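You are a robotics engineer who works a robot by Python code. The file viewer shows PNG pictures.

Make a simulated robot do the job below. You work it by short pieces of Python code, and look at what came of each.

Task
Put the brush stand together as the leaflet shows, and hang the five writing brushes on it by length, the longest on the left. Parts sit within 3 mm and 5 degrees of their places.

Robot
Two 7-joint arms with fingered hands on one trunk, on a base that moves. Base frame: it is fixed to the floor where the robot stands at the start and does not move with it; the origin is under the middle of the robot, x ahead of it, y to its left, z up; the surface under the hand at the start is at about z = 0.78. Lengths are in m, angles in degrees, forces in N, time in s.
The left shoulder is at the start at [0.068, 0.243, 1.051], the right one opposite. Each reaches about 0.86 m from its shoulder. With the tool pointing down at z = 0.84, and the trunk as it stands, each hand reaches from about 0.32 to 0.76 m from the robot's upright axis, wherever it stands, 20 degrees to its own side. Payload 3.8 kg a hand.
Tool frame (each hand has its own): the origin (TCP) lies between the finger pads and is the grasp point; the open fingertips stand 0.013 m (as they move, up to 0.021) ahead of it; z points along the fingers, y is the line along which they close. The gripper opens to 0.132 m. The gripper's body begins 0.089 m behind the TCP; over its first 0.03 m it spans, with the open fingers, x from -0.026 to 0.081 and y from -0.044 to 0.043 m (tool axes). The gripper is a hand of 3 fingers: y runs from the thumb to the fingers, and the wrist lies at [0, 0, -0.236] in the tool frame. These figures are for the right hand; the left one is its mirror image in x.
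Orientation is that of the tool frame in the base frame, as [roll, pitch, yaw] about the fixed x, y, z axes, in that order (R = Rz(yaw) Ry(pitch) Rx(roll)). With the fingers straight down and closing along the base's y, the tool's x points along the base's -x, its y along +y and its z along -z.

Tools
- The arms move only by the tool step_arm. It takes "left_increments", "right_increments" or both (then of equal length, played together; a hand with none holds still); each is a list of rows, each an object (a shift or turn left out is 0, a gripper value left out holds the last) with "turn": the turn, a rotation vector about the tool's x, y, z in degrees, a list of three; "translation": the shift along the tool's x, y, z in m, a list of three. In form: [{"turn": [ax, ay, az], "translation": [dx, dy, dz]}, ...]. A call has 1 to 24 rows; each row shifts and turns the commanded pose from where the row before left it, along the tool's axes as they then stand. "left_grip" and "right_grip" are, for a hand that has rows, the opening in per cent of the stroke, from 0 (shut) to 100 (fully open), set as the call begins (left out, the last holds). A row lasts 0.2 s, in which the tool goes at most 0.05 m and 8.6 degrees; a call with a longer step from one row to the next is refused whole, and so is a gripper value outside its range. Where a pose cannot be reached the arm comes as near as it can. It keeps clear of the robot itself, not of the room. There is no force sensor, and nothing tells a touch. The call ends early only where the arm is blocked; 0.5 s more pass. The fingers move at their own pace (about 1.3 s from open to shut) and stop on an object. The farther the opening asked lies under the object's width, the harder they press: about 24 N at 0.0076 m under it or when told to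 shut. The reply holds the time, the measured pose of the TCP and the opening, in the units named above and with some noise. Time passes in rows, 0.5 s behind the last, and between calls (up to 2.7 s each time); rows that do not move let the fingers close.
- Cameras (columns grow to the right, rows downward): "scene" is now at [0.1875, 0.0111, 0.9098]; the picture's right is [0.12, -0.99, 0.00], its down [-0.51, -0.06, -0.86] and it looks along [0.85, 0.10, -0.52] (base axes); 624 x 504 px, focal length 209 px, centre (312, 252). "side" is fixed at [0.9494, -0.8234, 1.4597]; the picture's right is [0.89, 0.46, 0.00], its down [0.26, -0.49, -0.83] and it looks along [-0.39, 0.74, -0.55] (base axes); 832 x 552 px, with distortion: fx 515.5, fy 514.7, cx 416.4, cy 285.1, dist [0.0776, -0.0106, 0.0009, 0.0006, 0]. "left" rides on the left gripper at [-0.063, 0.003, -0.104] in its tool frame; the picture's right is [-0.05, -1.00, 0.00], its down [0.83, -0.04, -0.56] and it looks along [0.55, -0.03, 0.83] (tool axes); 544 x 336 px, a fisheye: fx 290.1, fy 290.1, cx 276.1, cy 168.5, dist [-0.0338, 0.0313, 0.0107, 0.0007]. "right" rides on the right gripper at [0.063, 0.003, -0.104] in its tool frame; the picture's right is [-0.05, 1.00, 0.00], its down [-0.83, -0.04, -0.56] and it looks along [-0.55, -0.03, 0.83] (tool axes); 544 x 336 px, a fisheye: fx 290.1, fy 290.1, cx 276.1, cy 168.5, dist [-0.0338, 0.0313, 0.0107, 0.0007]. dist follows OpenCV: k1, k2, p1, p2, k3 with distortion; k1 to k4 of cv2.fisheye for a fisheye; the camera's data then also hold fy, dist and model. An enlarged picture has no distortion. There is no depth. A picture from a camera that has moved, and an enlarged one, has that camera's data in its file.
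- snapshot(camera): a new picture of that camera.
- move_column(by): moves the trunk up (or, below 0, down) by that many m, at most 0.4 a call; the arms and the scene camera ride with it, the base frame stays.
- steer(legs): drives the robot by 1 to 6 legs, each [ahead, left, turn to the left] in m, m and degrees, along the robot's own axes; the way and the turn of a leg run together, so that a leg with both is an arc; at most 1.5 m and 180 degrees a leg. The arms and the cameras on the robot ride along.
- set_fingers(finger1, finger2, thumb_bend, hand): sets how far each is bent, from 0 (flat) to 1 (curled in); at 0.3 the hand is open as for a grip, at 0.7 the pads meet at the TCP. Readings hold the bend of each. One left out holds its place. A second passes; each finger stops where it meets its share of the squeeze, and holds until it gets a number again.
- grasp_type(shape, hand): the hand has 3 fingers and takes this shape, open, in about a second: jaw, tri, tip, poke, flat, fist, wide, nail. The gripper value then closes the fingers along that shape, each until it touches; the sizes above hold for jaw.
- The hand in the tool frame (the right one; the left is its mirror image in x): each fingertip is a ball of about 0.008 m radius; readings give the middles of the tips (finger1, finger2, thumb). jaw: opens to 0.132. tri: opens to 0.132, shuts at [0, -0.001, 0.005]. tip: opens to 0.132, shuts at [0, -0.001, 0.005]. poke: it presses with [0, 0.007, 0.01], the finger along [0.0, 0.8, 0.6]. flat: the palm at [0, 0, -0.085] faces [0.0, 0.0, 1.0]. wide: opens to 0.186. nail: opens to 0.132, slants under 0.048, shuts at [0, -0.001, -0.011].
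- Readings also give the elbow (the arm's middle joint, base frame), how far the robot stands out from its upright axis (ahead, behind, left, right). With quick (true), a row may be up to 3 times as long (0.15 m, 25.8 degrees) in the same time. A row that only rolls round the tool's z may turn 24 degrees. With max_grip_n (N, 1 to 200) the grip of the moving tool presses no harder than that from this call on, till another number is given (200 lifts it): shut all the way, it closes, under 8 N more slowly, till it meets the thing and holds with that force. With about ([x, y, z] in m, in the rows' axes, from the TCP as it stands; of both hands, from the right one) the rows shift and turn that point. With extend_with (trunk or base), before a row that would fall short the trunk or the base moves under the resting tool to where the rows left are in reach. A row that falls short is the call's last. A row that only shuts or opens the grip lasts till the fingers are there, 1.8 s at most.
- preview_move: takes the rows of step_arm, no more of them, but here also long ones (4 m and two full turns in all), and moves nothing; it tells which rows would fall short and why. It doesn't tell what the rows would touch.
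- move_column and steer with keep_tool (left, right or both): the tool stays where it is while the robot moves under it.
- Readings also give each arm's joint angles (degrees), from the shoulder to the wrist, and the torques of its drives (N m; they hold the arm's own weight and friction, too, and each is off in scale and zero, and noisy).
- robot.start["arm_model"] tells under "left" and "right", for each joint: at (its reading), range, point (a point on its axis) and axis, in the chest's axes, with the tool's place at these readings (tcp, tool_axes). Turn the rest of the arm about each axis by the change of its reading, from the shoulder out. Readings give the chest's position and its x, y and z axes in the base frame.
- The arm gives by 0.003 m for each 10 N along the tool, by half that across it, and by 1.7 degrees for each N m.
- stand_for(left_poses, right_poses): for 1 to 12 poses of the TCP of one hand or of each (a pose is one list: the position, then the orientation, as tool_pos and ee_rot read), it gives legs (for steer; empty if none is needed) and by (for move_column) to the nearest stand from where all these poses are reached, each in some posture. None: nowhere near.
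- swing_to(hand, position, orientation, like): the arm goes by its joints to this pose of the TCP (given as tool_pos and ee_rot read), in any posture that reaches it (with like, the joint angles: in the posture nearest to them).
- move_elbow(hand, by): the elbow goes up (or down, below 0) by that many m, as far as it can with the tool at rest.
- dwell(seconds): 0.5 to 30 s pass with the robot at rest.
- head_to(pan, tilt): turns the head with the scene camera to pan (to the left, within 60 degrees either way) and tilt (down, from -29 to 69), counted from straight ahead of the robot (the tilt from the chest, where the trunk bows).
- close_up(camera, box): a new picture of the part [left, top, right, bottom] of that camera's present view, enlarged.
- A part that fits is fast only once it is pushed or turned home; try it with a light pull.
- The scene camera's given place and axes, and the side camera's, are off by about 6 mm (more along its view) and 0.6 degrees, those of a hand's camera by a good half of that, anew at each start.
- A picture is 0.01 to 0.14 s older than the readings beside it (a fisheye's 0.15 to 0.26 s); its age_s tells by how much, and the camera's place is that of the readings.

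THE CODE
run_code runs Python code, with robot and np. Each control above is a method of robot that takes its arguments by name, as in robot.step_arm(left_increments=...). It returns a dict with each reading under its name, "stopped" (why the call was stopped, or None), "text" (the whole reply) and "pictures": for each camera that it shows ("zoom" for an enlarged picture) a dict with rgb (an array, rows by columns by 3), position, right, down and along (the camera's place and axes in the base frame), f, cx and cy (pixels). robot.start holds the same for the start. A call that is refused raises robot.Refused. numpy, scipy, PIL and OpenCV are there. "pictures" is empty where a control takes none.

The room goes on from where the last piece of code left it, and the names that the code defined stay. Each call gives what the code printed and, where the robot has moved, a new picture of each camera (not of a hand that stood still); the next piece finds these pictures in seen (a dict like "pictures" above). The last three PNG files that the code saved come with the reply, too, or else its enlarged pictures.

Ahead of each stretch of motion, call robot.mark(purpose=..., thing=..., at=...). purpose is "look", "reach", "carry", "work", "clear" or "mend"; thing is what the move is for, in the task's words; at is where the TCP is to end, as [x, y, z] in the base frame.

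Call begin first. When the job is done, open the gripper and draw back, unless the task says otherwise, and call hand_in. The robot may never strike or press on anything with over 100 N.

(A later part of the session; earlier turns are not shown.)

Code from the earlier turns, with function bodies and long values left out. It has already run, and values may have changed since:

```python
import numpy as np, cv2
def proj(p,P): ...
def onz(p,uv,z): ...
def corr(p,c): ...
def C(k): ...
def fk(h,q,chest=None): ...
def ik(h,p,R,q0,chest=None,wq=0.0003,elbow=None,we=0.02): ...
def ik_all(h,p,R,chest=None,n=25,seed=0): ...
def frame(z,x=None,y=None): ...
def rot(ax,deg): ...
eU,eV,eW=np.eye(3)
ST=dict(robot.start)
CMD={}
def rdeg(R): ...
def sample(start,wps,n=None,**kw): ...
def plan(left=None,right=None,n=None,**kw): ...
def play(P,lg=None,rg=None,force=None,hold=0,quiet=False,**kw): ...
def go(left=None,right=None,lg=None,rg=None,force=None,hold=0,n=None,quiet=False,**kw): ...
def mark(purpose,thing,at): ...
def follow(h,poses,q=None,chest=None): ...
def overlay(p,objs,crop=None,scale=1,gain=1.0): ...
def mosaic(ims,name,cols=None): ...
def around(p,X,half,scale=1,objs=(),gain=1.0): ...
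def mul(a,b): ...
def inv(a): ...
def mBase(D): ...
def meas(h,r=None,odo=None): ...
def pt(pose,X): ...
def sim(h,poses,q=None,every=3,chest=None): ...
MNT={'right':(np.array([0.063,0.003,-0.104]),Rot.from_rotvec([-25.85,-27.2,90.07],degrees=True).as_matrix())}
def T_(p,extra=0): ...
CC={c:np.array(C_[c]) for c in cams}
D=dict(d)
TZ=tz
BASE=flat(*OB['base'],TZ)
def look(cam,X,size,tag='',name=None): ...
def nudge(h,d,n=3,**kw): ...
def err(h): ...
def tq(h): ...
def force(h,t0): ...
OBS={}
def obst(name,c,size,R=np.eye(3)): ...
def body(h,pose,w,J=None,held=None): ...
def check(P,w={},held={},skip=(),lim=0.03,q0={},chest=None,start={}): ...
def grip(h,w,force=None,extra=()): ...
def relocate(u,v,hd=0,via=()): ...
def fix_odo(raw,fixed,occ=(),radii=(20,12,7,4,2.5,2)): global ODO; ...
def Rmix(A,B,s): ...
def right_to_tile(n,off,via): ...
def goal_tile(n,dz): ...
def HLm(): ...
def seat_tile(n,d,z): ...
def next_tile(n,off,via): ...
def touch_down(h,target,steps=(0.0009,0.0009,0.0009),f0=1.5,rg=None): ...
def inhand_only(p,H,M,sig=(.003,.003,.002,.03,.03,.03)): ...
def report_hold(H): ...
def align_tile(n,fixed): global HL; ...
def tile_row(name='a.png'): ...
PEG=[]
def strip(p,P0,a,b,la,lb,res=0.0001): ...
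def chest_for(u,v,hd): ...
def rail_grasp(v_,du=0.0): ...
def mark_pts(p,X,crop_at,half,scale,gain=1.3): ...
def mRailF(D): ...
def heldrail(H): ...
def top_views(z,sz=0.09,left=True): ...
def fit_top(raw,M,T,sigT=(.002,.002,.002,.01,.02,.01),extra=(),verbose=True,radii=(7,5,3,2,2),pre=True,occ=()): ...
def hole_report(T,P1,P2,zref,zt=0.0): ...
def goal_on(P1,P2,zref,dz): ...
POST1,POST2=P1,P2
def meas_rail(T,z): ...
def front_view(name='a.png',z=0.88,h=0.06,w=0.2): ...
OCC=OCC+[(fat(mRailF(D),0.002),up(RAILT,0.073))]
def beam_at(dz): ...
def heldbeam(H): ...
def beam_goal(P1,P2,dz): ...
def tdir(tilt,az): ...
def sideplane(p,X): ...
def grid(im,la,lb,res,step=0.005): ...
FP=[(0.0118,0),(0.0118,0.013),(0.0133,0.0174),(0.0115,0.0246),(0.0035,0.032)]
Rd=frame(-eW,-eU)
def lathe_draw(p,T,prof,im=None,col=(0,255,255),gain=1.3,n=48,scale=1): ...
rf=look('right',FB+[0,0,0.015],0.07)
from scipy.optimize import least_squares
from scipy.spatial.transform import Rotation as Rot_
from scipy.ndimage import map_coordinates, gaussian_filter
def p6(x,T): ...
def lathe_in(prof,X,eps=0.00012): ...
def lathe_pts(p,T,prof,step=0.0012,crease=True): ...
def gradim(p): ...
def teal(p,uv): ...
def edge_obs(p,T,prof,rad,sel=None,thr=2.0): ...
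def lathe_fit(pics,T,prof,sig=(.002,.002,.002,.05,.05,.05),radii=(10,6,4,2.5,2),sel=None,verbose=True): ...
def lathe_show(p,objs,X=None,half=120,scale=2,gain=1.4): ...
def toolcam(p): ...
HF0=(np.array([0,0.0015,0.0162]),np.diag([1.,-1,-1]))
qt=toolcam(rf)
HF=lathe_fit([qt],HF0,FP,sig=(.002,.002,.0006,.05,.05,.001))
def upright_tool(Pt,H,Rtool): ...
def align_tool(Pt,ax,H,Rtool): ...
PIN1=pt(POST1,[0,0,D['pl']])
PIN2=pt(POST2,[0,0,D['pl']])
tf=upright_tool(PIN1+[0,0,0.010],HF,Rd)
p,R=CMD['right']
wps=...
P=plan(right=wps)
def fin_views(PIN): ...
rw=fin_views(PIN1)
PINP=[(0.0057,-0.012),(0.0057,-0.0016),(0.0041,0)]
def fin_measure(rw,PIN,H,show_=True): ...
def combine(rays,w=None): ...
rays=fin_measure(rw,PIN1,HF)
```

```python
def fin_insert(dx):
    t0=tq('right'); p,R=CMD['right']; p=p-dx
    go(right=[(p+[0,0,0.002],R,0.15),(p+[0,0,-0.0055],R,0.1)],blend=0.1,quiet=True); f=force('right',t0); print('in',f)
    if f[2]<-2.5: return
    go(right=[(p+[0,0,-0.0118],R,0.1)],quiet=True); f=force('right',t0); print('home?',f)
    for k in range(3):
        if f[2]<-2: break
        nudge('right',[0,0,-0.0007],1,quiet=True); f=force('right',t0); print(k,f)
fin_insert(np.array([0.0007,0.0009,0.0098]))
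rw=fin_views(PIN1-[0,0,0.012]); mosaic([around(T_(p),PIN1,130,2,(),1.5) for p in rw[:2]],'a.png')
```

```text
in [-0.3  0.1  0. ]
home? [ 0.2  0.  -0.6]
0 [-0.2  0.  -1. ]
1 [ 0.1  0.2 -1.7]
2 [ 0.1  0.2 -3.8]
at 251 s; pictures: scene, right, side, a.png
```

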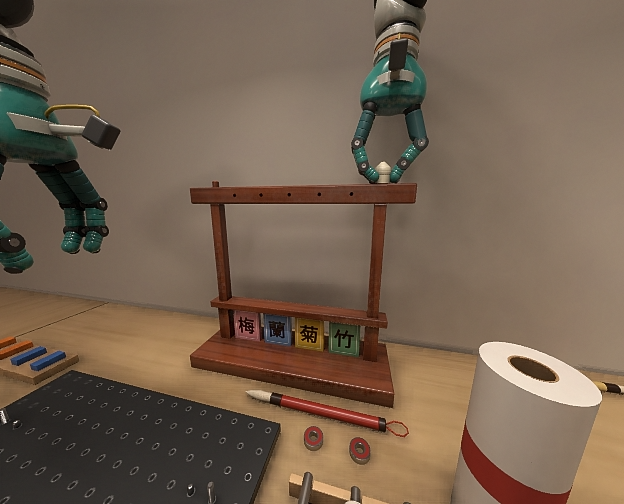

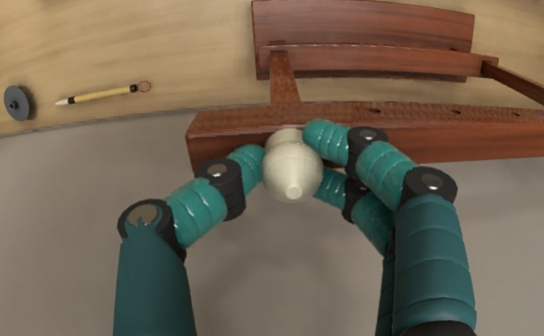

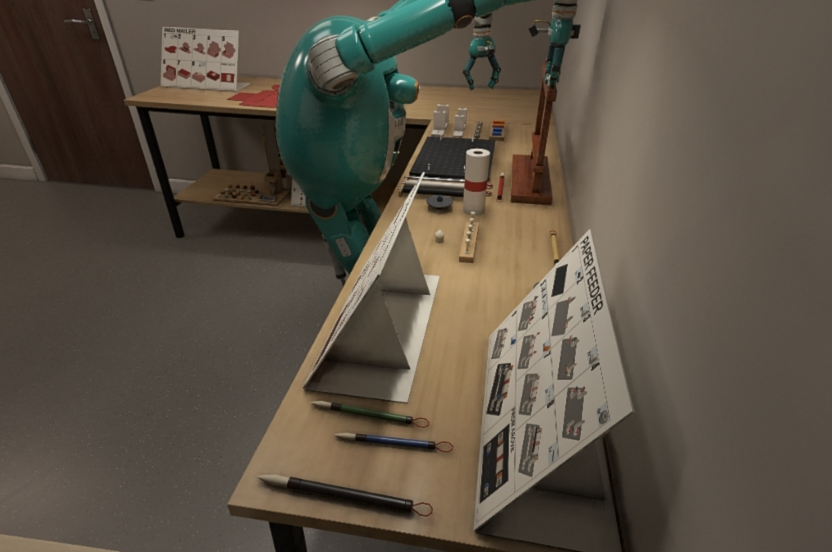

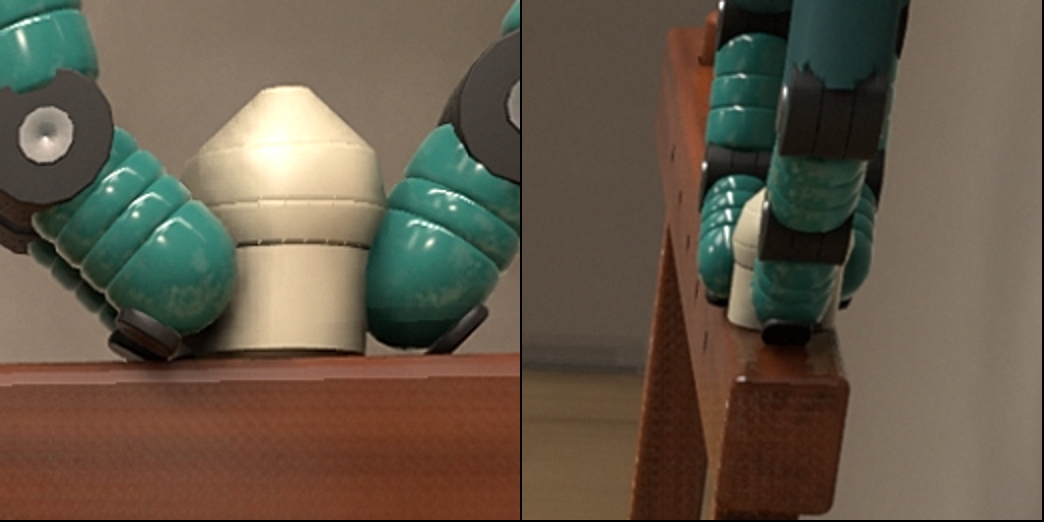

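```python
obst('fin1',[0.766,0.481,1.135],[0.026,0.026,0.032])
FA=np.array([0.5042,0.164,TZ]); p,R=CMD['right']; p=p+[0,0,0.001]
hov=FA+[0,0,0.0162+0.045]
wps=[(p+[-0.004,0,0.010],R,0.4),(p+[-0.045,0,0.016],R,0.6),(np.array([0.64,0.36,1.10]),Rd),(np.array([0.52,0.19,0.92]),Rd),(hov,Rd,0.6)]
P=plan(right=wps); check(P,{'right':0.05}); q=sim('right',P['right'],every=4)
```

```text
right 16 rows; ik err 0.0 q end [ 114.   81. -139.  129.   80.  -43.  -26.] J5 80.0 136.0 J6 -96.0 -43.0 J7 -57.0 -26.0 {'post1': (11, 0), 'finA': (19, 15), 'beam': (6, 0), 'fin1': (7, 0)}
r [0.763 0.477 1.141] [ 126.   18. -108.   30.  135.  -96.  -57.] 0.0 0.0 elb [0.51 0.33 1.33]
r [0.665 0.395 1.115] [ 135.   48. -112.   87.  132.  -77.  -39.] 0.0 0.0 elb [0.46 0.18 1.4 ]
r [0.583 0.28  1.015] [ 134.   69. -123.  118.  116.  -62.  -33.] 0.0 0.0 elb [0.42 0.07 1.38]
r [0.517 0.185 0.902] [ 124.   83. -136.  131.   91.  -51.  -30.] 0.0 0.0 elb [ 0.37 -0.    1.33]
r [0.504 0.164 0.841] [ 114.   81. -139.  129.   80.  -43.  -26.] 0.0 0.0 elb [ 0.39 -0.    1.3 ]
at 251 s; pictures: none, as the robot has not moved
```

```python
mark('clear','finial',wps[1][0])
go(right=[(p,R)],n=2,rg=0.044,quiet=True)
P=plan(right=wps)
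mark('reach','finial',FA+[0,0,0.0162])
play(P,rg=0.044,hold=1)
rf=look('right',FA+[0,0,0.015],0.07); q=T_(rf)
TA=lathe_fit([q],(FA,np.eye(3)),FP,sig=(.004,.004,.0003,.002,.002,.001),radii=(30,15,8,4,2)); print(TA[0],err('right'))
sc=look('scene',PIN1,0.07); rp=look('right',[0.5855,0.16,0.82],0.22)
mosaic([lathe_show(q,[(TA,FP)],FA+[0,0,0.015],200,1),around(T_(sc),PIN1,200,1,(),1.5),rp['rgb']],'a.png',cols=3)
```

```text
right p [0.5019 0.1607 0.8391] err mm [-2.3 -3.3 -1.9] deg [-0.1   0.2   0.04] w 0.045 q [ 102   86 -124  129   79  -50  -28] elb [ 0.37 -0.02  1.27]
[(53, 0.74)] sd [0.13 0.06 0.29 0.11 0.11]
[0.504  0.1618 0.7798] [-2.2669 -3.2839 -1.8521]
at 257 s; pictures: scene, right, side, a.png
```

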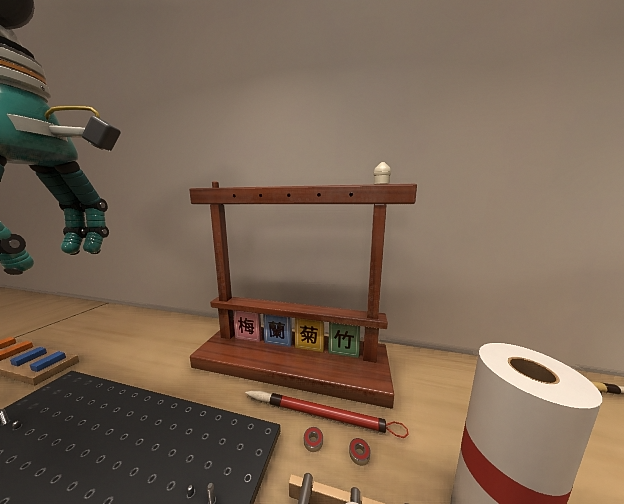

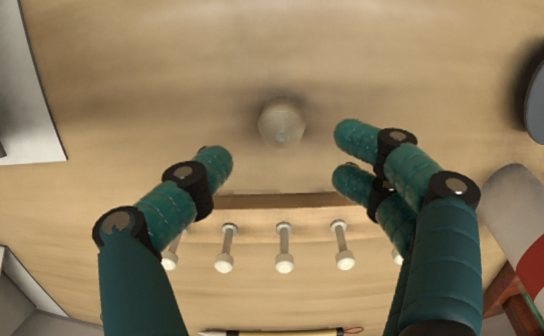

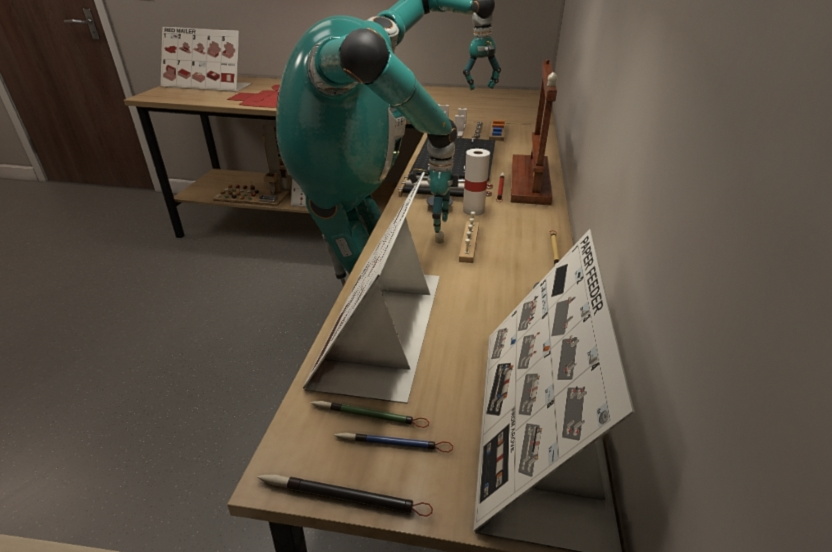

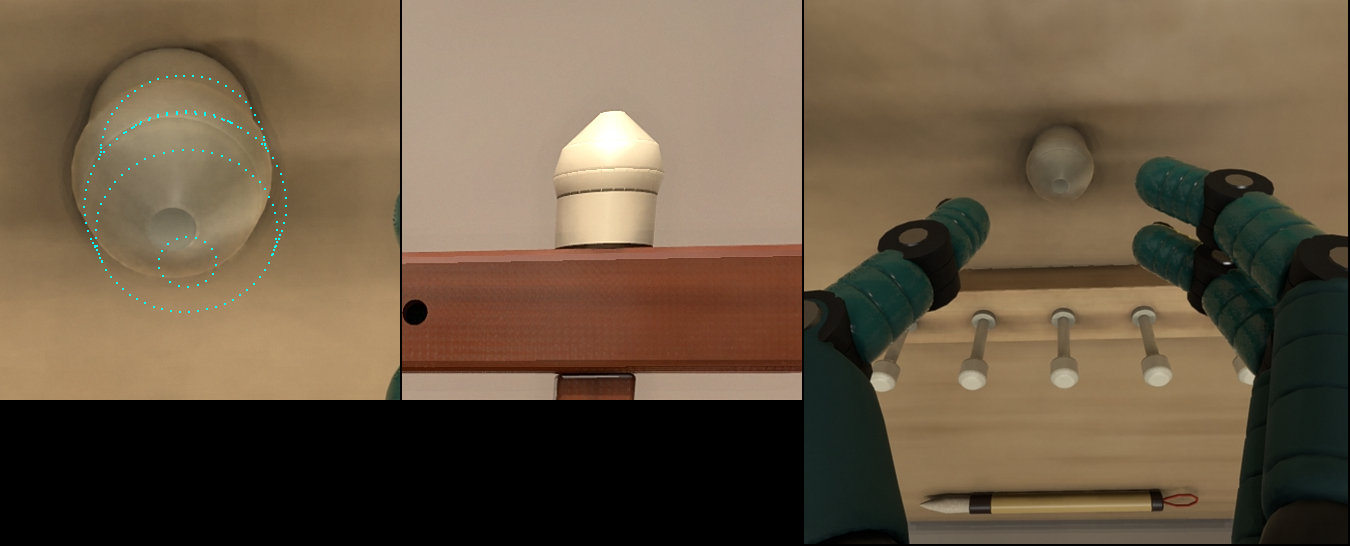

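```python
c=proj(q,FA+[0,0,0.015]); X=onz(q,[int(c[0]-200)+172,int(c[1]-200)+228],TZ+0.032); print(X); X[2]=TZ
r=robot.snapshot(camera='right'); print([k for k in r.keys()][:8])
rf=look('right',FA+[0,0,0.015],0.07); q=T_(rf)
TA=lathe_fit([q],(X,np.eye(3)),FP,sig=(.004,.004,.0003,.002,.002,.001),radii=(15,8,4,2)); print(TA[0],q['position'], pt(CMD['right'],MNT['right'][0]))
qt=toolcam(rf); HA=lathe_fit([qt],mul(inv(meas('right')),TA),FP,sig=(.004,.004,.0003,.002,.002,.001),radii=(25,15,8,4,2)); print(pt(CMD['right'],HA[0]))
mosaic([lathe_show(q,[(TA,FP)],FA+[0,0,0.015],200,1),lathe_show(qt,[(HA,FP)],None,200,1)],'a.png',cols=3)
```

```text
[0.4994 0.1602 0.8118]
['stopped', 'text', 'taken', 'pictures']
[(154, 0.99)] sd [0.11 0.04 0.26 0.1  0.1 ]
[0.5001 0.1601 0.779 ] [0.4315 0.1616 0.9431] [0.4412 0.167  0.945 ]
[(175, 0.96)] sd [0.1  0.04 0.23 0.1  0.11]
[0.5036 0.1639 0.7798]
at 257 s; pictures: a.png
```

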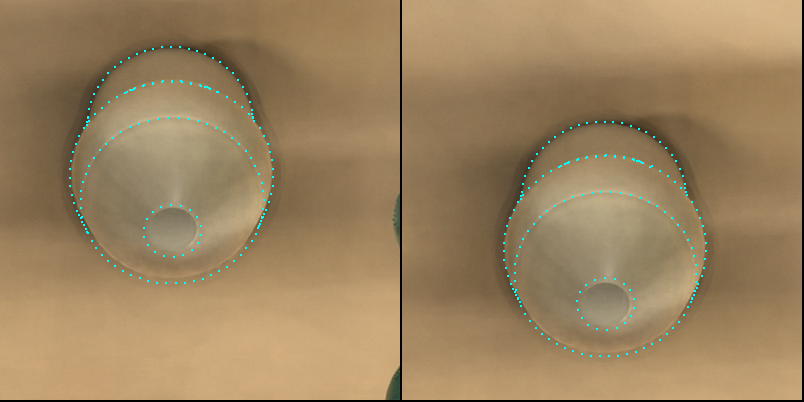

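```python
gF=np.array([0.5036+0.0005,0.1639-0.0022,TZ+0.0168])
t0=tq('right')
go(right=[(gF+[0,0,0.02],Rd,0.5),(gF,Rd,0.25)],rg=0.038,quiet=True); print(force('right',t0))
grip('right',0.0,force=12,extra=[0,0]); print(force('right',t0), ST['right_fingertips'])
rf=look('right',FA+[0,0,0.015],0.07); qt=toolcam(rf); HF=lathe_fit([qt],HF,FP,sig=(.002,.002,.001,.05,.05,.001)); print(HF[0],HF[1][:,2])
mosaic([lathe_show(qt,[(HF,FP)],pt(HF,[0,0,0.016]),150,1)],'a.png')
ch,Tm=chest_for(0.178,0.65,25)
print(ch[0], pt(Tm,meas('right')[0]), pt(Tm,meas('left')[0]))
```

```text
[-0.5 -0.3  2. ]
right p [0.5042 0.1594 0.796 ] err mm [ 0.1 -2.3 -0.6] deg [-0.1   0.1   0.04] w 0.0156 q [  95   81 -124  125   73  -46  -25] elb [ 0.39 -0.02  1.25]
[-0.8 -0.4  1.7] [[0.0124, 0.0147, 0.0057], [-0.0119, 0.0146, 0.0051], [-0.0003, -0.0165, 0.0041]]
[(110, 0.38)] sd [0.14 0.08 0.26 0.2  0.17]
[0.0017 0.001  0.0152] [-0.0039  0.0197 -0.9998]
[0.1703 0.6496 1.1787] [0.6053 0.492  0.796 ] [0.3578 1.123  1.0393]
at 259 s; pictures: scene, right, side, a.png
```

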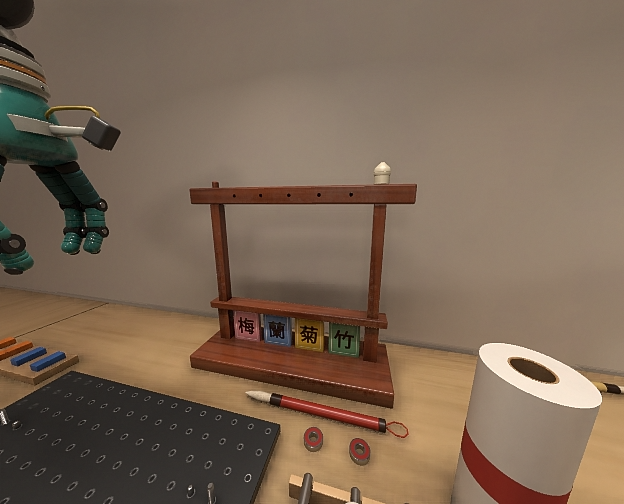

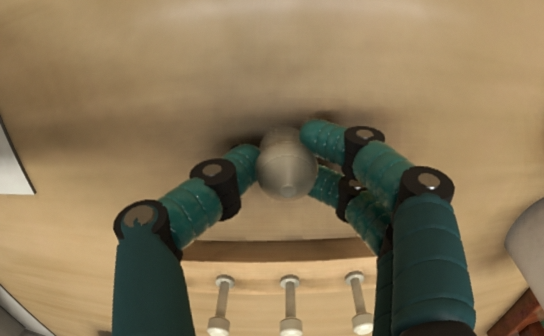

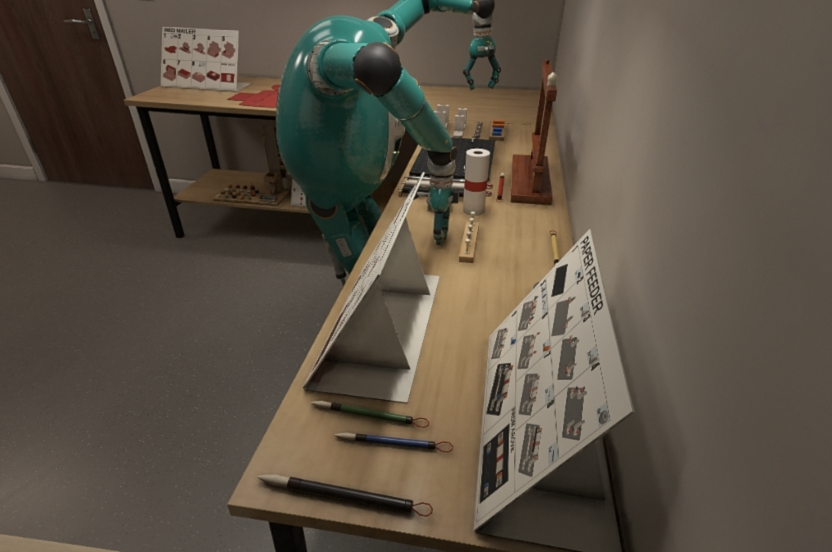

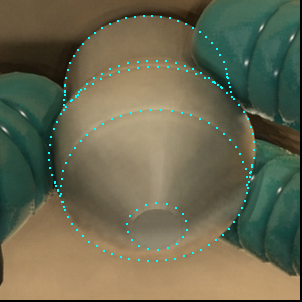

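```python
OBS.pop('finA',None)
STD=(0.175,0.68,22)
ch,Tm=chest_for(*STD)
R2=rot(eW,22)@Rd
tf=upright_tool(PIN2+[0,0,0.010],HF,Rd)
pre=mul(inv(Tm),(np.array([0.69,0.72,1.165]),Rmix(tf[1],R2,0.6))); print(pre[0],rdeg(pre[1]@Rd.T))
p,R=CMD['right']
wps=[(p+[0,0,0.03],R,0.5),(np.array([0.53,0.19,0.98]),R),pre]
P=plan(right=wps); check(P,{'right':0.017}); q=sim('right',P['right'],every=4)
ps=sample(mul(Tm,pre),[(tf[0]+[-0.02,-0.015,0.008],tf[1]),(tf[0],tf[1],0.4)]); sim('right',ps,q,every=2,chest=ch)
for s in np.linspace(0,1,5):
    c_,T2=chest_for(0.187+(STD[0]-0.187)*s,0.486+(STD[1]-0.486)*s,-0.8+(STD[2]+0.8)*s); print(pt(T2,pre[0]),pt(T2,meas('left')[0]))
```

```text
[0.6787 0.3247 1.165 ] [ 0.4267 -0.178  -9.661 ]
right 12 rows; ik err 0.0 q end [ 130.   57. -102.   83.  125.  -89.  -34.] J5 74.0 125.0 J6 -89.0 -47.0 J7 -35.0 -25.0 {'table': (13, 0)}
r [0.504 0.162 0.808] [  97.   82. -124.  126.   74.  -47.  -25.] 0.0 0.0 elb [ 0.39 -0.02  1.25]
r [0.53  0.189 0.963] [ 117.   90. -115.  130.   99.  -67.  -35.] 0.0 0.0 elb [ 0.35 -0.02  1.31]
r [0.619 0.27  1.09 ] [ 127.   72. -105.  107.  118.  -80.  -33.] 0.0 0.0 elb [0.41 0.05 1.36]
r [0.679 0.325 1.165] [ 130.   57. -102.   83.  125.  -89.  -34.] 0.0 0.0 elb [0.45 0.13 1.39]
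r [0.703 0.731 1.165] [ 130.   55. -102.   78.  125.  -90.  -34.] 0.0 0.0 elb [0.56 0.46 1.38]
r [0.752 0.77  1.163] [ 126.   43. -103.   56.  126.  -93.  -33.] 0.0 0.0 elb [0.57 0.53 1.36]
r [0.768 0.782 1.157] [ 125.   38. -103.   48.  126.  -94.  -36.] 0.0 0.0 elb [0.57 0.55 1.35]
[0.6773 0.3233 1.165 ] [0.5547 0.8336 1.0393]
[0.688  0.4213 1.165 ] [0.5154 0.9169 1.0393]
[0.6937 0.5204 1.165 ] [0.4727 0.9964 1.0393]
[0.6944 0.6202 1.165 ] [0.4272 1.0718 1.0393]
[0.69  0.72  1.165] [0.3793 1.1429 1.0393]
at 259 s; pictures: none, as the robot has not moved
```

```python
mark('carry','finial',tf[0]-[0,0,0.022])
play(P,quiet=True)
relocate(*STD)
raw=[look('scene',[0.75,0.63,0.82],0.45),look('right',[0.74,0.66,0.85],0.4)]
OCC2=OCC+[] if False else OCC
print(len(OCC), meas('right')[0], CMD['right'][0])
pics,ob_=fix_odo(raw,[(mBase(D),BASE)],OCC)
mosaic([overlay(p,ob_[:1]) for p in pics],'a.png')
```

```text
robot [0.179  0.6824] 22.1 chest [0.17   0.678  1.1782] pitch 9.1 [-0.474, 0.008] [0.537, 0.28, 0.613, 0.44] t 264.8
8 [0.6877 0.72   1.1625] [0.6877 0.72   1.1625]
p0 0:70/0.15 | p1 0:91/0.09
drift mm [ 3.  -0.8] deg -0.04 [0.0012 0.0018 0.1549]
at 265 s; pictures: scene, right, left, side, a.png
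```

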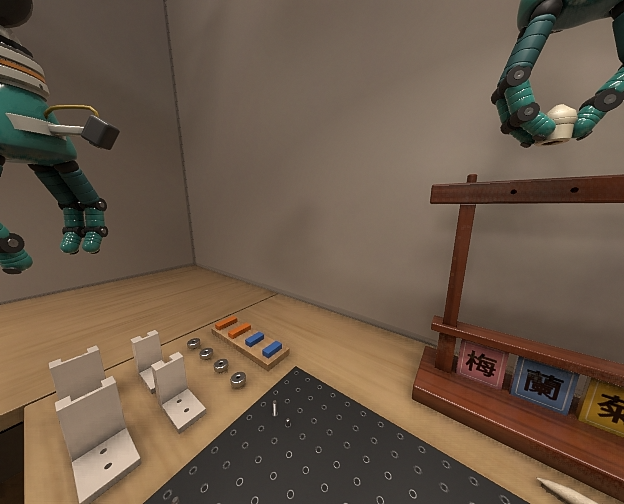

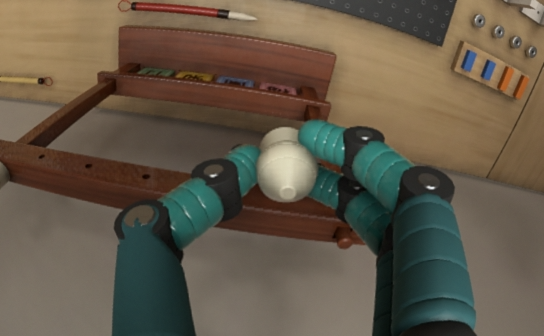

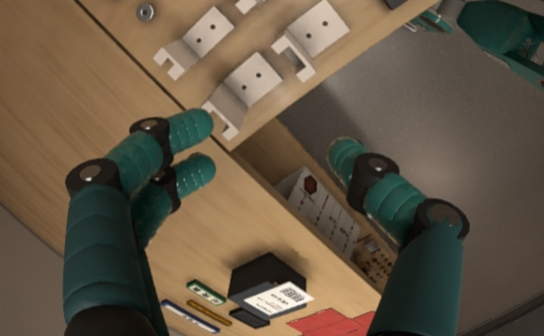

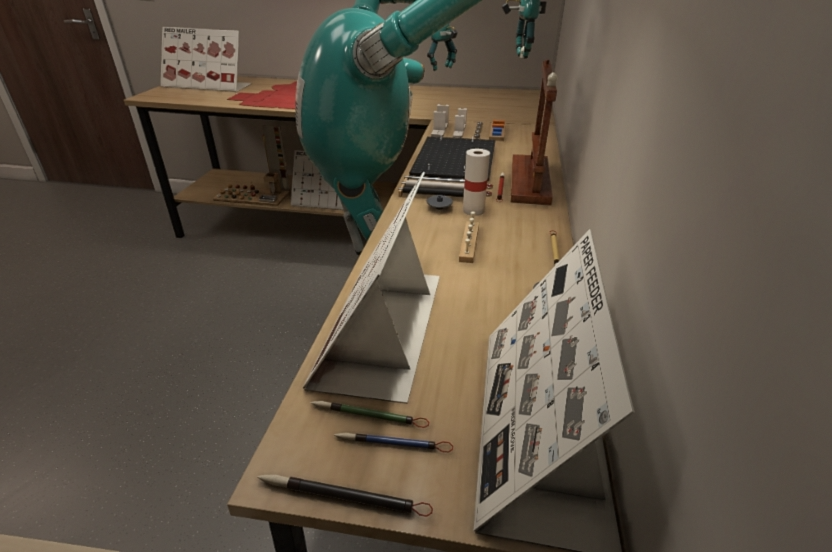

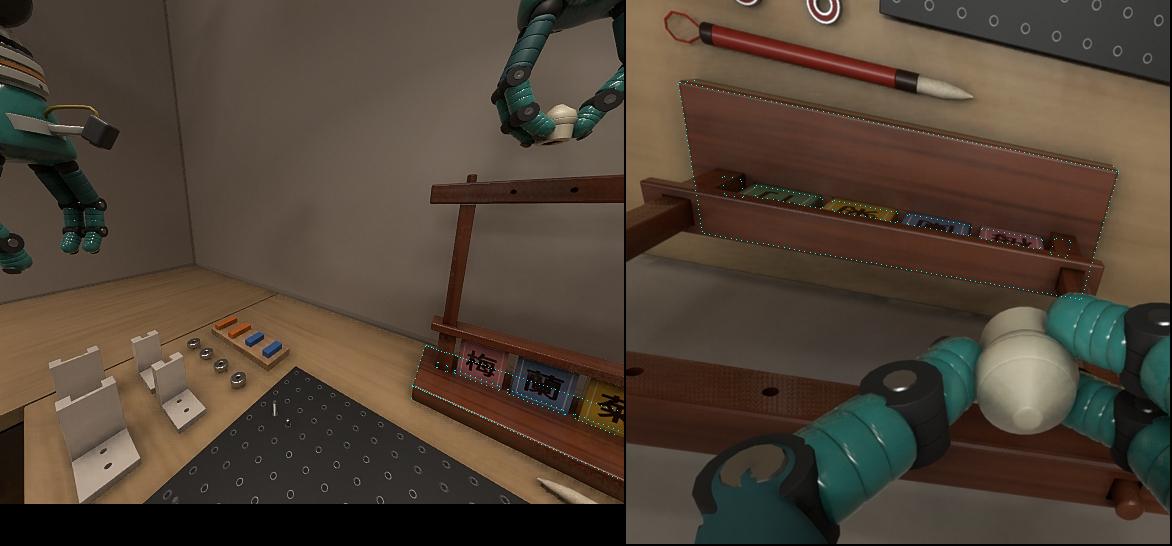

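```python
rf=look('right',pt(meas('right'),[0,0,0.005]),0.07); qt=toolcam(rf); HF=lathe_fit([qt],HF,FP,sig=(.002,.002,.001,.05,.05,.001)); print(HF[0],HF[1][:,2])
tf=upright_tool(PIN2+[0,0,0.009],HF,Rd)
go(right=[(tf[0]+[-0.02,-0.015,0.008],tf[1]),(tf[0],tf[1],0.4)],hold=2)
rw=fin_views(PIN2); rays=fin_measure(rw,PIN2,HF); dx=combine(rays)
```

```text
[(119, 0.28)] sd [0.11 0.07 0.15 0.19 0.15]
[0.0015 0.001  0.0151] [-0.0225  0.0185 -0.9996]
right p [0.7667 0.7818 1.155 ] err mm [-0.6  0.2 -0.5] deg [-0.16 -0.11  0.21] w 0.0153 q [ 124   39 -100   50  122  -94  -34] elb [0.57 0.55 1.35]
[(160, 0.46)] sd [0.81 0.07 0.15 0.16 0.16]
[(29, 0.63)] sd [1.98 0.11 0.25 0.11 0.11]
scene finial-pin [2.84 0.5  9.33] ray [0.99 0.01 0.12]
[(67, 0.64)] sd [0.22 1.96 0.35 0.23 0.22]
[(54, 0.38)] sd [0.21 1.97 0.37 0.11 0.11]
side finial-pin [0.58 0.1  9.4 ] ray [ 0.06  0.98 -0.17]
[(125, 0.27)] sd [0.1  0.06 0.14 0.14 0.12]
[(30, 0.52)] sd [0.62 0.09 1.09 0.11 0.11]
right finial-pin [ 1.19 -1.64 10.39] ray [ 0.5   0.01 -0.87]
offset mm [ 1.07 -0.55  9.44] resid [np.float64(1.09), np.float64(0.54), np.float64(1.22)]
at 266 s; pictures: scene, right, side, a.png
```

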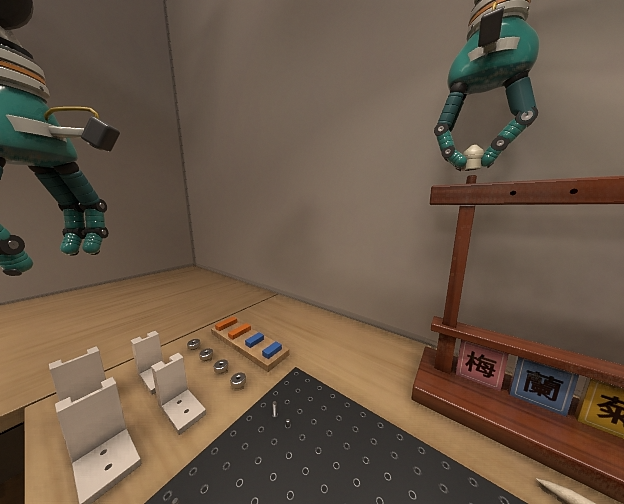

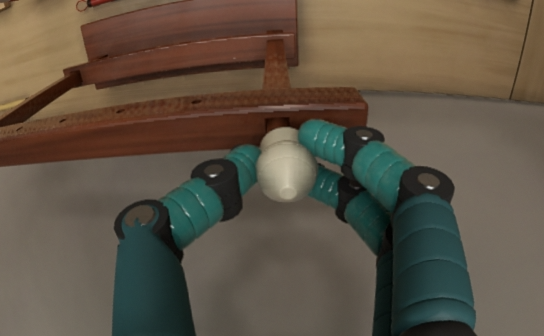

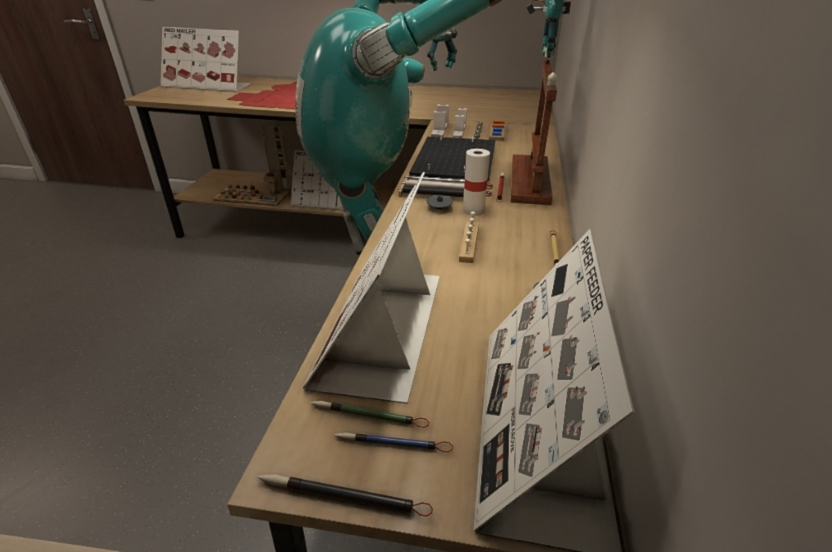

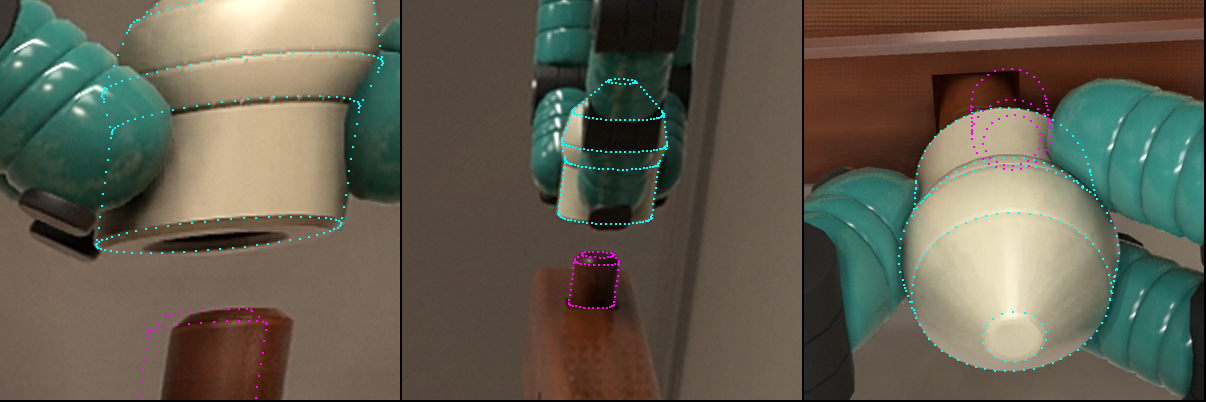

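```python
rays=fin_measure(rw,PIN2+[0,-0.0032,0],HF); dx=combine(rays)
```

```text
[(160, 0.46)] sd [0.81 0.07 0.15 0.16 0.16]
[(45, 0.49)] sd [1.84 0.07 0.23 0.11 0.11]
scene finial-pin [3.91 2.89 9.54] ray [0.99 0.   0.12]
[(67, 0.64)] sd [0.22 1.96 0.35 0.23 0.22]
[(54, 0.4)] sd [0.2  1.97 0.37 0.11 0.11]
side finial-pin [0.78 3.2  8.89] ray [ 0.06  0.98 -0.17]
[(125, 0.27)] sd [0.1  0.06 0.14 0.14 0.12]
[(30, 0.33)] sd [0.65 0.07 1.1  0.11 0.11]
right finial-pin [2.23 2.94 8.36] ray [ 0.5  -0.01 -0.87]
offset mm [1.19 2.91 9.2 ] resid [np.float64(0.03), np.float64(0.5), np.float64(0.49)]
at 266 s; pictures: a.png
```

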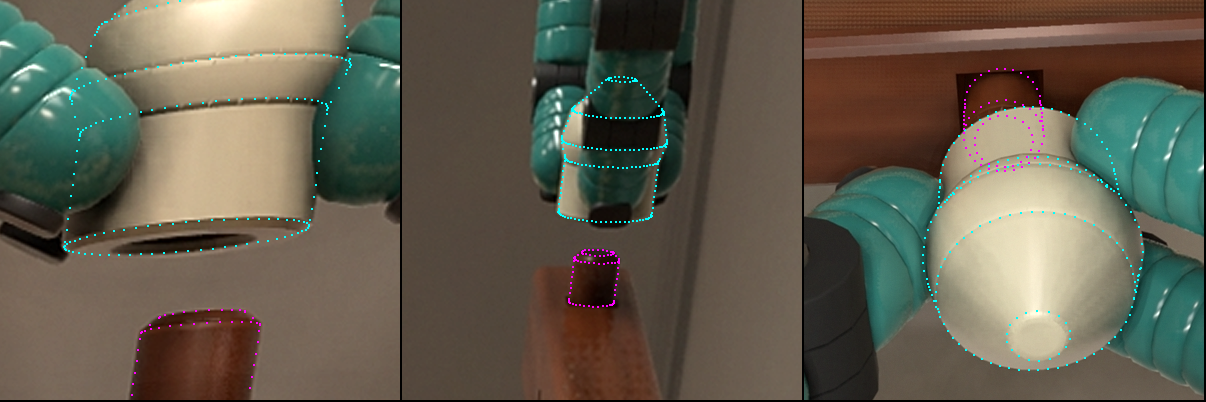

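```python
t0=tq('right'); p,R=CMD['right']; p=p-np.array([0.001,0.0029,0.0092])
go(right=[(p+[0,0,0.003],R,0.15),(p+[0,0,-0.0055],R,0.1)],blend=0.1,quiet=True); f=force('right',t0); print('in',f)
if f[2]>-2.5:
    go(right=[(p+[0,0,-0.0132],R,0.1)],quiet=True); f=force('right',t0); print('home?',f)
    for k in range(2):
        if f[2]<-3: break
        nudge('right',[0,0,-0.0008],1,quiet=True); f=force('right',t0); print(k,f)
rw=fin_views(PIN2-[0,0,0.012]); mosaic([around(T_(p),PIN2-[0,0.003,0.004],130,2,(),1.5) for p in rw[:2]],'a.png')
```

```text
in [-0.7 -0.4 -0.8]
home? [-0.7  0.4 -5.6]
at 268 s; pictures: scene, right, side, a.png
```

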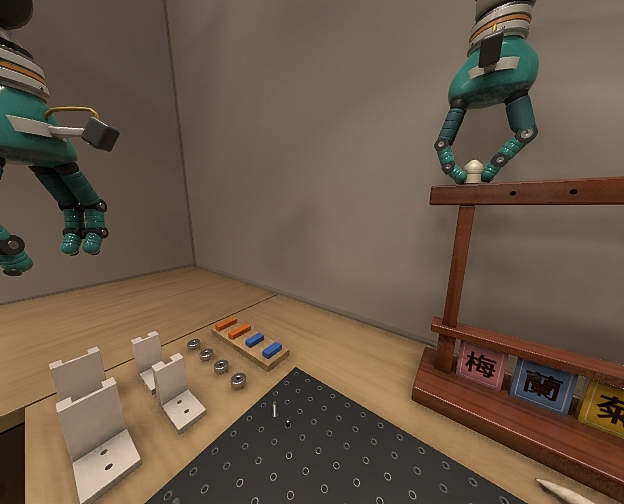

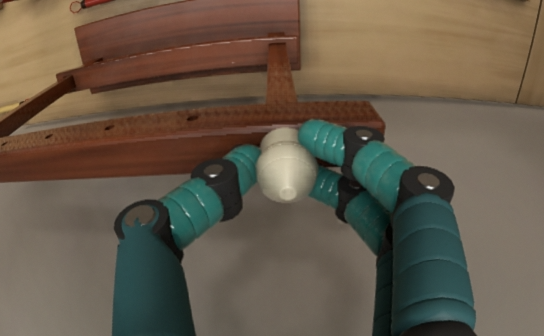

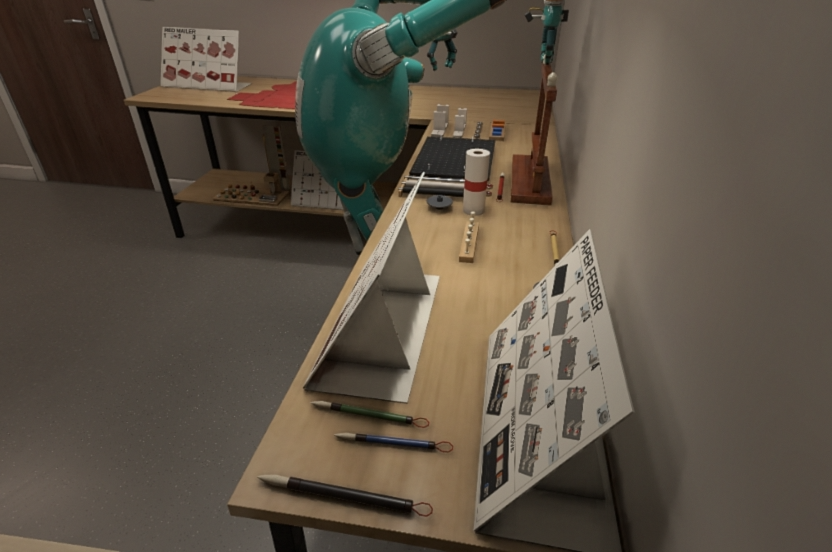

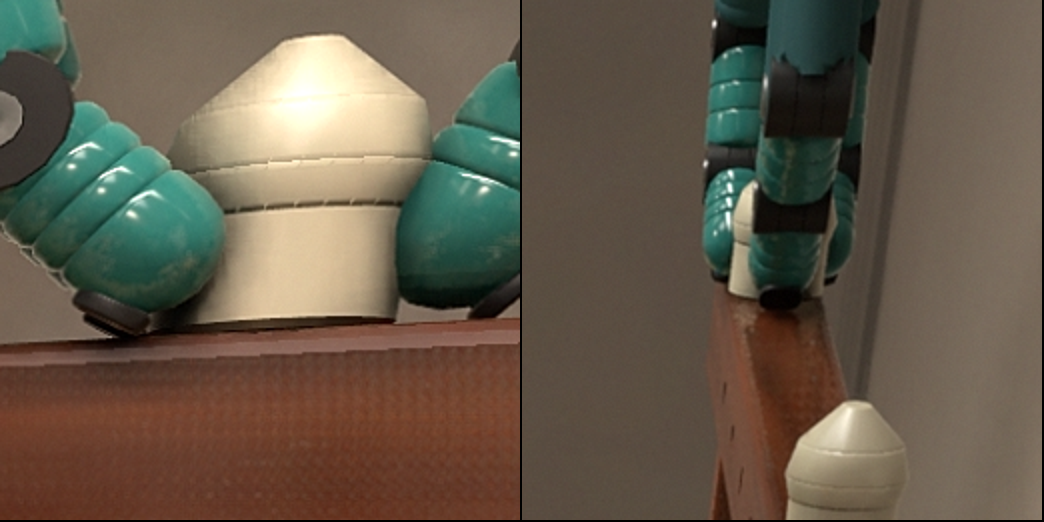

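```python
obst('fin2',[0.766,0.781,1.135],[0.026,0.026,0.032])
HOLEZ=1.1045; FACEU=0.7542
HV=[0.6305+0.0523*k for k in (-2,-1,0,1,2)]
Rp=frame(-eW,eV); Ri=frame(eU,eV)
def Lback(tilt=15,yaw=3.2): return rot(eW,yaw)@frame(tdir(tilt,0),y=-eV)
def cands(h,pose,ch,n=14):
    return ik_all(h,pose[0],pose[1],ch,n)
o=ik_all('right',np.array([0.70,0.735,HOLEZ]),Ri,chest_for(0.165,0.6,-20)[0],8); print(type(o),o[:2] if isinstance(o,list) else o)
X,r=body('right',CMD['right'],0.02,fk('right',np.array(ST['right_joint angles']))[2] if len(fk('right',np.array(ST['right_joint angles'])))>2 else None); print(len(X),np.unique(r.round(3)))
print([np.shape(a) for a in fk('right',np.array(ST['right_joint angles']))])
print(OBS['head'],OBS['belly'],OBS['wall'])
```

```text
<class 'list'> [(array([ 90.3757, -11.1853, -74.4312,  77.8337, 164.    ,  85.4362, -90.8626]), array([[0.108 , 0.3663, 1.1922],
       [0.4117, 0.4405, 1.1082],
       [0.4637, 0.735 , 1.1045]])), (array([ 119.7376,   -9.3321,  -98.1422,   77.9713, -163.9985,   85.4407,  -60.76  ]), array([[0.1079, 0.3695, 1.2021],
       [0.4117, 0.4741, 1.2412],
       [0.4637, 0.735 , 1.1045]]))]
45 [0.008 0.009 0.012 0.014 0.019 0.028 0.029 0.031 0.034 0.037 0.038 0.04  0.041 0.043 0.044 0.046 0.048 0.049]
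[(3,), (3, 3), (3, 3)]
(array([0.3202, 0.7413, 1.07  ]), array([0.065, 0.055, 0.055]), array([[ 0.9265, -0.3762,  0.    ],
       [ 0.3762,  0.9265,  0.    ],
       [ 0.    ,  0.    ,  1.    ]])) (array([0.1812, 0.6849, 0.96  ]), array([0.15, 0.13, 0.15]), array([[ 0.9265, -0.3762,  0.    ],
       [ 0.3762,  0.9265,  0.    ],
       [ 0.    ,  0.    ,  1.    ]])) (array([0.965, 0.3  , 1.2  ]), array([0.1, 1.5, 1. ]), array([[1., 0., 0.],
       [0., 1., 0.],
       [0., 0., 1.]]))
at 268 s; pictures: none, as the robot has not moved
```

```python
import copy
def with_stand(st):
    Rz=rot(eW,st[2]); c=np.array([st[0],st[1],0]); obst('head',c+Rz@[0.15,0,1.07],[0.13,0.11,0.11],Rz); obst('belly',c+Rz@[0.0,0,0.96],[0.30,0.26,0.30],Rz)
def clear(h,ps,fl,names,w=0.02,held=None):
    out={}
    for pose,f in zip(ps,fl):
        X,r=body(h,pose,w,f[3],held)
        for n in names:
            c,hh,R=OBS[n]; q=np.abs((X-c)@R)-hh; d=(np.linalg.norm(np.maximum(q,0),axis=1)+np.minimum(q.max(1),0)-r).min(); out[n]=min(out.get(n,1e9),round(d*1000))
    return out
def peg_out(k,j):
    a=PEG[k]+[0,0,0.0]; b=np.array([0.700,HV[j],HOLEZ])
    return [(a+[0,0,0.035],Rp,0.5),(a+[0.005,0.01,0.13],Rp),(np.array([0.63,0.36,1.06]),Rmix(Rp,Ri,0.45)),(np.array([0.672,max(HV[j]-0.06,0.47),HOLEZ-0.005]),Rmix(Rp,Ri,0.97)),(b,Ri,0.5)]
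def peg_back(j,k):
    b=np.array([0.72,HV[j],HOLEZ]); a=PEG[k]
    return [(b+[-0.035,0,0],Ri,0.5),(np.array([0.665,HV[j]-0.06,HOLEZ-0.005]),Rmix(Rp,Ri,0.95)),(np.array([0.63,0.36,1.06]),Rmix(Rp,Ri,0.45)),(a+[0.005,0.01,0.13],Rp),(a+[0,0,0.035],Rp,0.6)]
keepOBS=copy.deepcopy(OBS)
qn=np.array(ST['right_joint angles']); ql=np.array(ST['left_joint angles'])
pre=(np.array([0.68,0.68,1.14]),Rd); qpre=follow('right',sample(CMD['right'],[pre]))[-1][0]
for st in [(0.165,0.60,-20),(0.165,0.66,-20),(0.15,0.62,-10),(0.13,0.62,0),(0.15,0.68,-10),(0.17,0.70,-25),(0.12,0.66,-10)]:
    ch,Tm=chest_for(*st); with_stand(st)
    cur=mul(Tm,pre); ps=sample(cur,[(PEG[0]+[0,0,0.16],Rp),(PEG[0]+[0,0,0.035],Rp)]); q=follow('right',ps,qpre,ch)[-1][0]; print('==',st,cur[0].round(2),q.round())
    for k,j in ((0,4),(4,0)):
        cur=(PEG[k],Rp); q1=follow('right',sample(ps[-1],[cur]),q,ch)[-1][0]
        p2=sample(cur,peg_out(k,j)+[(np.array([0.722,HV[j],HOLEZ]),Ri)]); fl=follow('right',p2,q1,ch); Q=np.array([f[0] for f in fl])
        print(k,j,'err',round(max(f[1] for f in fl)*1000,1),'q0',q1.round(),'end',Q[-1].round(),'J6',Q[:,5].min().round(),Q[:,5].max().round(),'elb',fl[-1][3][1].round(2),clear('right',p2,fl,['head','belly','roll','leaf1']))
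    o=ik('left',np.array([0.795,0.631,1.107]),Lback(),ql,ch); print('left',o[0].round(),round(o[1]*1000,1),o[3][1].round(2))
OBS.clear(); OBS.update(keepOBS)
```

```text
== (0.165, 0.6, -20) [0.53 0.27 1.14] [ 106.   49. -115.   84.  112.  -57.   26.]
0 4 err 0.0 q0 [ 102.   47. -116.   81.  110.  -54.   26.] end [ 121.  -11. -101.   73.   18.  -80.  121.] J6 -90.0 -46.0 elb [0.41 0.48 1.24] {'head': 18, 'belly': 48, 'roll': 20, 'leaf1': 206}
4 0 err 0.0 q0 [  93.   53. -111.   59.  117.  -61.   -3.] end [106.  25. -99. 106.  -2. -82. 116.] J6 -86.0 -47.0 elb [0.41 0.27 1.23] {'head': 48, 'belly': 104, 'roll': 73, 'leaf1': 94}
left [103.  59. -72.  78.  88. -94. -25.] 0.0 [0.58 0.87 1.28]
== (0.165, 0.66, -20) [0.53 0.33 1.14] [ 103.   53. -114.   78.  113.  -59.   16.]
0 4 err 0.0 q0 [  99.   51. -114.   75.  112.  -56.   16.] end [114.   1. -98.  86.   9. -84. 117.] J6 -92.0 -45.0 elb [0.43 0.47 1.24] {'head': 11, 'belly': 63, 'roll': 20, 'leaf1': 220}
4 0 err 0.0 q0 [  89.   50. -108.   41.  121.  -67.  -17.] end [ 97.  36. -93. 111.  -9. -76. 110.] J6 -80.0 -45.0 elb [0.39 0.26 1.21] {'head': 70, 'belly': 121, 'roll': 73, 'leaf1': 101}
left [106.  49. -74.  70.  88. -94. -24.] 0.0 [0.58 0.88 1.28]
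== (0.15, 0.62, -10) [0.57 0.35 1.14] [ 104.   63. -117.   90.  109.  -56.   27.]
0 4 err 0.0 q0 [ 101.   61. -118.   88.  108.  -52.   28.] end [ 117.    2. -103.   82.   17.  -87.  121.] J6 -95.0 -50.0 elb [0.44 0.48 1.25] {'head': 26, 'belly': 73, 'roll': 20, 'leaf1': 206}
4 0 err 0.0 q0 [  91.   67. -114.   65.  118.  -58.   -3.] end [ 102.   38. -100.  113.   -3.  -86.  116.] J6 -89.0 -51.0 elb [0.43 0.26 1.23] {'head': 63, 'belly': 121, 'roll': 73, 'leaf1': 96}
left [109.  37. -75.  54.  89. -91. -37.] 0.1 [0.53 0.84 1.28]
== (0.13, 0.62, 0) [0.59 0.43 1.14] [ 104.   76. -120.   96.  107.  -55.   30.]
0 4 err 0.0 q0 [ 100.   73. -121.   93.  106.  -50.   30.] end [ 114.   12. -105.   87.   17.  -91.  122.] J6 -99.0 -52.0 elb [0.46 0.48 1.25] {'head': 51, 'belly': 87, 'roll': 20, 'leaf1': 204}
4 0 err 0.0 q0 [  90.   80. -117.   72.  119.  -55.   -2.] end [ 101.   48. -102.  118.   -3.  -90.  117.] J6 -93.0 -55.0 elb [0.45 0.26 1.24] {'head': 86, 'belly': 120, 'roll': 73, 'leaf1': 97}
left [116.   9. -78.  11.  92. -87. -60.] 7.8 [0.45 0.74 1.27]
== (0.15, 0.68, -10) [0.57 0.41 1.14] [ 102.   67. -117.   84.  112.  -57.   17.]
0 4 err 0.0 q0 [  98.   65. -117.   82.  111.  -54.   17.] end [ 111.   13. -100.   94.    9.  -90.  118.] J6 -97.0 -48.0 elb [0.45 0.47 1.24] {'head': 31, 'belly': 83, 'roll': 20, 'leaf1': 221}
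4 0 err 0.0 q0 [  86.   65. -110.   49.  123.  -63.  -17.] end [ 95.  49. -94. 118.  -9. -80. 111.] J6 -83.0 -48.0 elb [0.4  0.26 1.21] {'head': 92, 'belly': 135, 'roll': 73, 'leaf1': 102}
left [112.  25. -76.  40.  89. -91. -39.] 0.1 [0.52 0.83 1.28]
== (0.17, 0.7, -25) [0.51 0.33 1.14] [ 101.   47. -112.   66.  116.  -63.    6.]
0 4 err 0.0 q0 [  97.   45. -112.   64.  115.  -60.    5.] end [109.   3. -94.  90.   3. -82. 113.] J6 -89.0 -41.0 elb [0.42 0.47 1.22] {'head': 11, 'belly': 61, 'roll': 20, 'leaf1': 232}
4 0 err 235.1 q0 [  85.   34. -100.   11.  119.  -75.  -33.] end [  85.  -13.   92.    2.   90.  -37. -172.] J6 -90.0 -37.0 elb [0.4  0.46 1.08] {'head': 48, 'belly': 8, 'roll': -18, 'leaf1': 104}
left [106.  51. -74.  72.  88. -95. -19.] 0.0 [0.6  0.89 1.28]
== (0.12, 0.66, -10) [0.54 0.39 1.14] [ 101.   61. -115.   77.  114.  -59.   16.]
0 4 err 0.0 q0 [  97.   59. -116.   75.  113.  -56.   16.] end [ 112.    9. -101.   83.   10.  -83.  118.] J6 -91.0 -47.0 elb [0.42 0.47 1.24] {'head': 57, 'belly': 76, 'roll': 20, 'leaf1': 220}
4 0 err 0.0 q0 [  86.   59. -109.   42.  123.  -66.  -17.] end [ 97.  44. -95. 110.  -7. -77. 113.] J6 -80.0 -47.0 elb [0.39 0.27 1.22] {'head': 108, 'belly': 141, 'roll': 73, 'leaf1': 101}
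left [113.  19. -77.  21.  89. -89. -51.] 0.4 [0.48 0.78 1.27]
at 268 s; pictures: none, as the robot has not moved
```

```python
p,R=CMD['right']; p=p+[0,0,0.001]
mark('clear','finial',[0.68,0.68,1.14])
go(right=[(p,R)],n=2,rg=0.044,quiet=True)
Rpre=Rmix(Rd,Rp,0.35)
wps=[(p+[-0.004,0,0.010],R,0.4),(p+[-0.045,-0.005,0.014],R,0.6),(np.array([0.68,0.68,1.13]),Rpre)]
P=plan(right=wps); check(P,{'right':0.045}); play(P,quiet=True)
mark('reach','peg',PEG[0])
relocate(0.145,0.63,-10)
raw=[look('scene',[0.75,0.63,0.82],0.45)]
pics,ob_=fix_odo(raw,[(mBase(D),BASE)],OCC)
mosaic([overlay(p,ob_[:1]) for p in pics],'a.png')
print(meas('right')[0],meas('left')[0])
```

```text
right 7 rows; ik err 0.0 q end [ 131.   64. -106.   94.  124.  -84.   12.] J5 122.0 124.0 J6 -92.0 -84.0 J7 -32.0 12.0 {'post2': (9, 0), 'beam': (8, 0), 'fin2': (3, 1)}
robot [0.1385 0.6248] -10.1 chest [0.1337 0.6269 1.1759] pitch 9.7 [-0.472, 0.01] [0.528, 0.28, 0.613, 0.472] t 274.8
p0 0:111/0.17
drift mm [-2.4  0.3] deg 0.03 [0.001  0.0023 0.1971]
[0.5633 0.3594 1.1305] [0.556  0.9056 1.039 ]
at 275 s; pictures: scene, right, left, side, a.png
```

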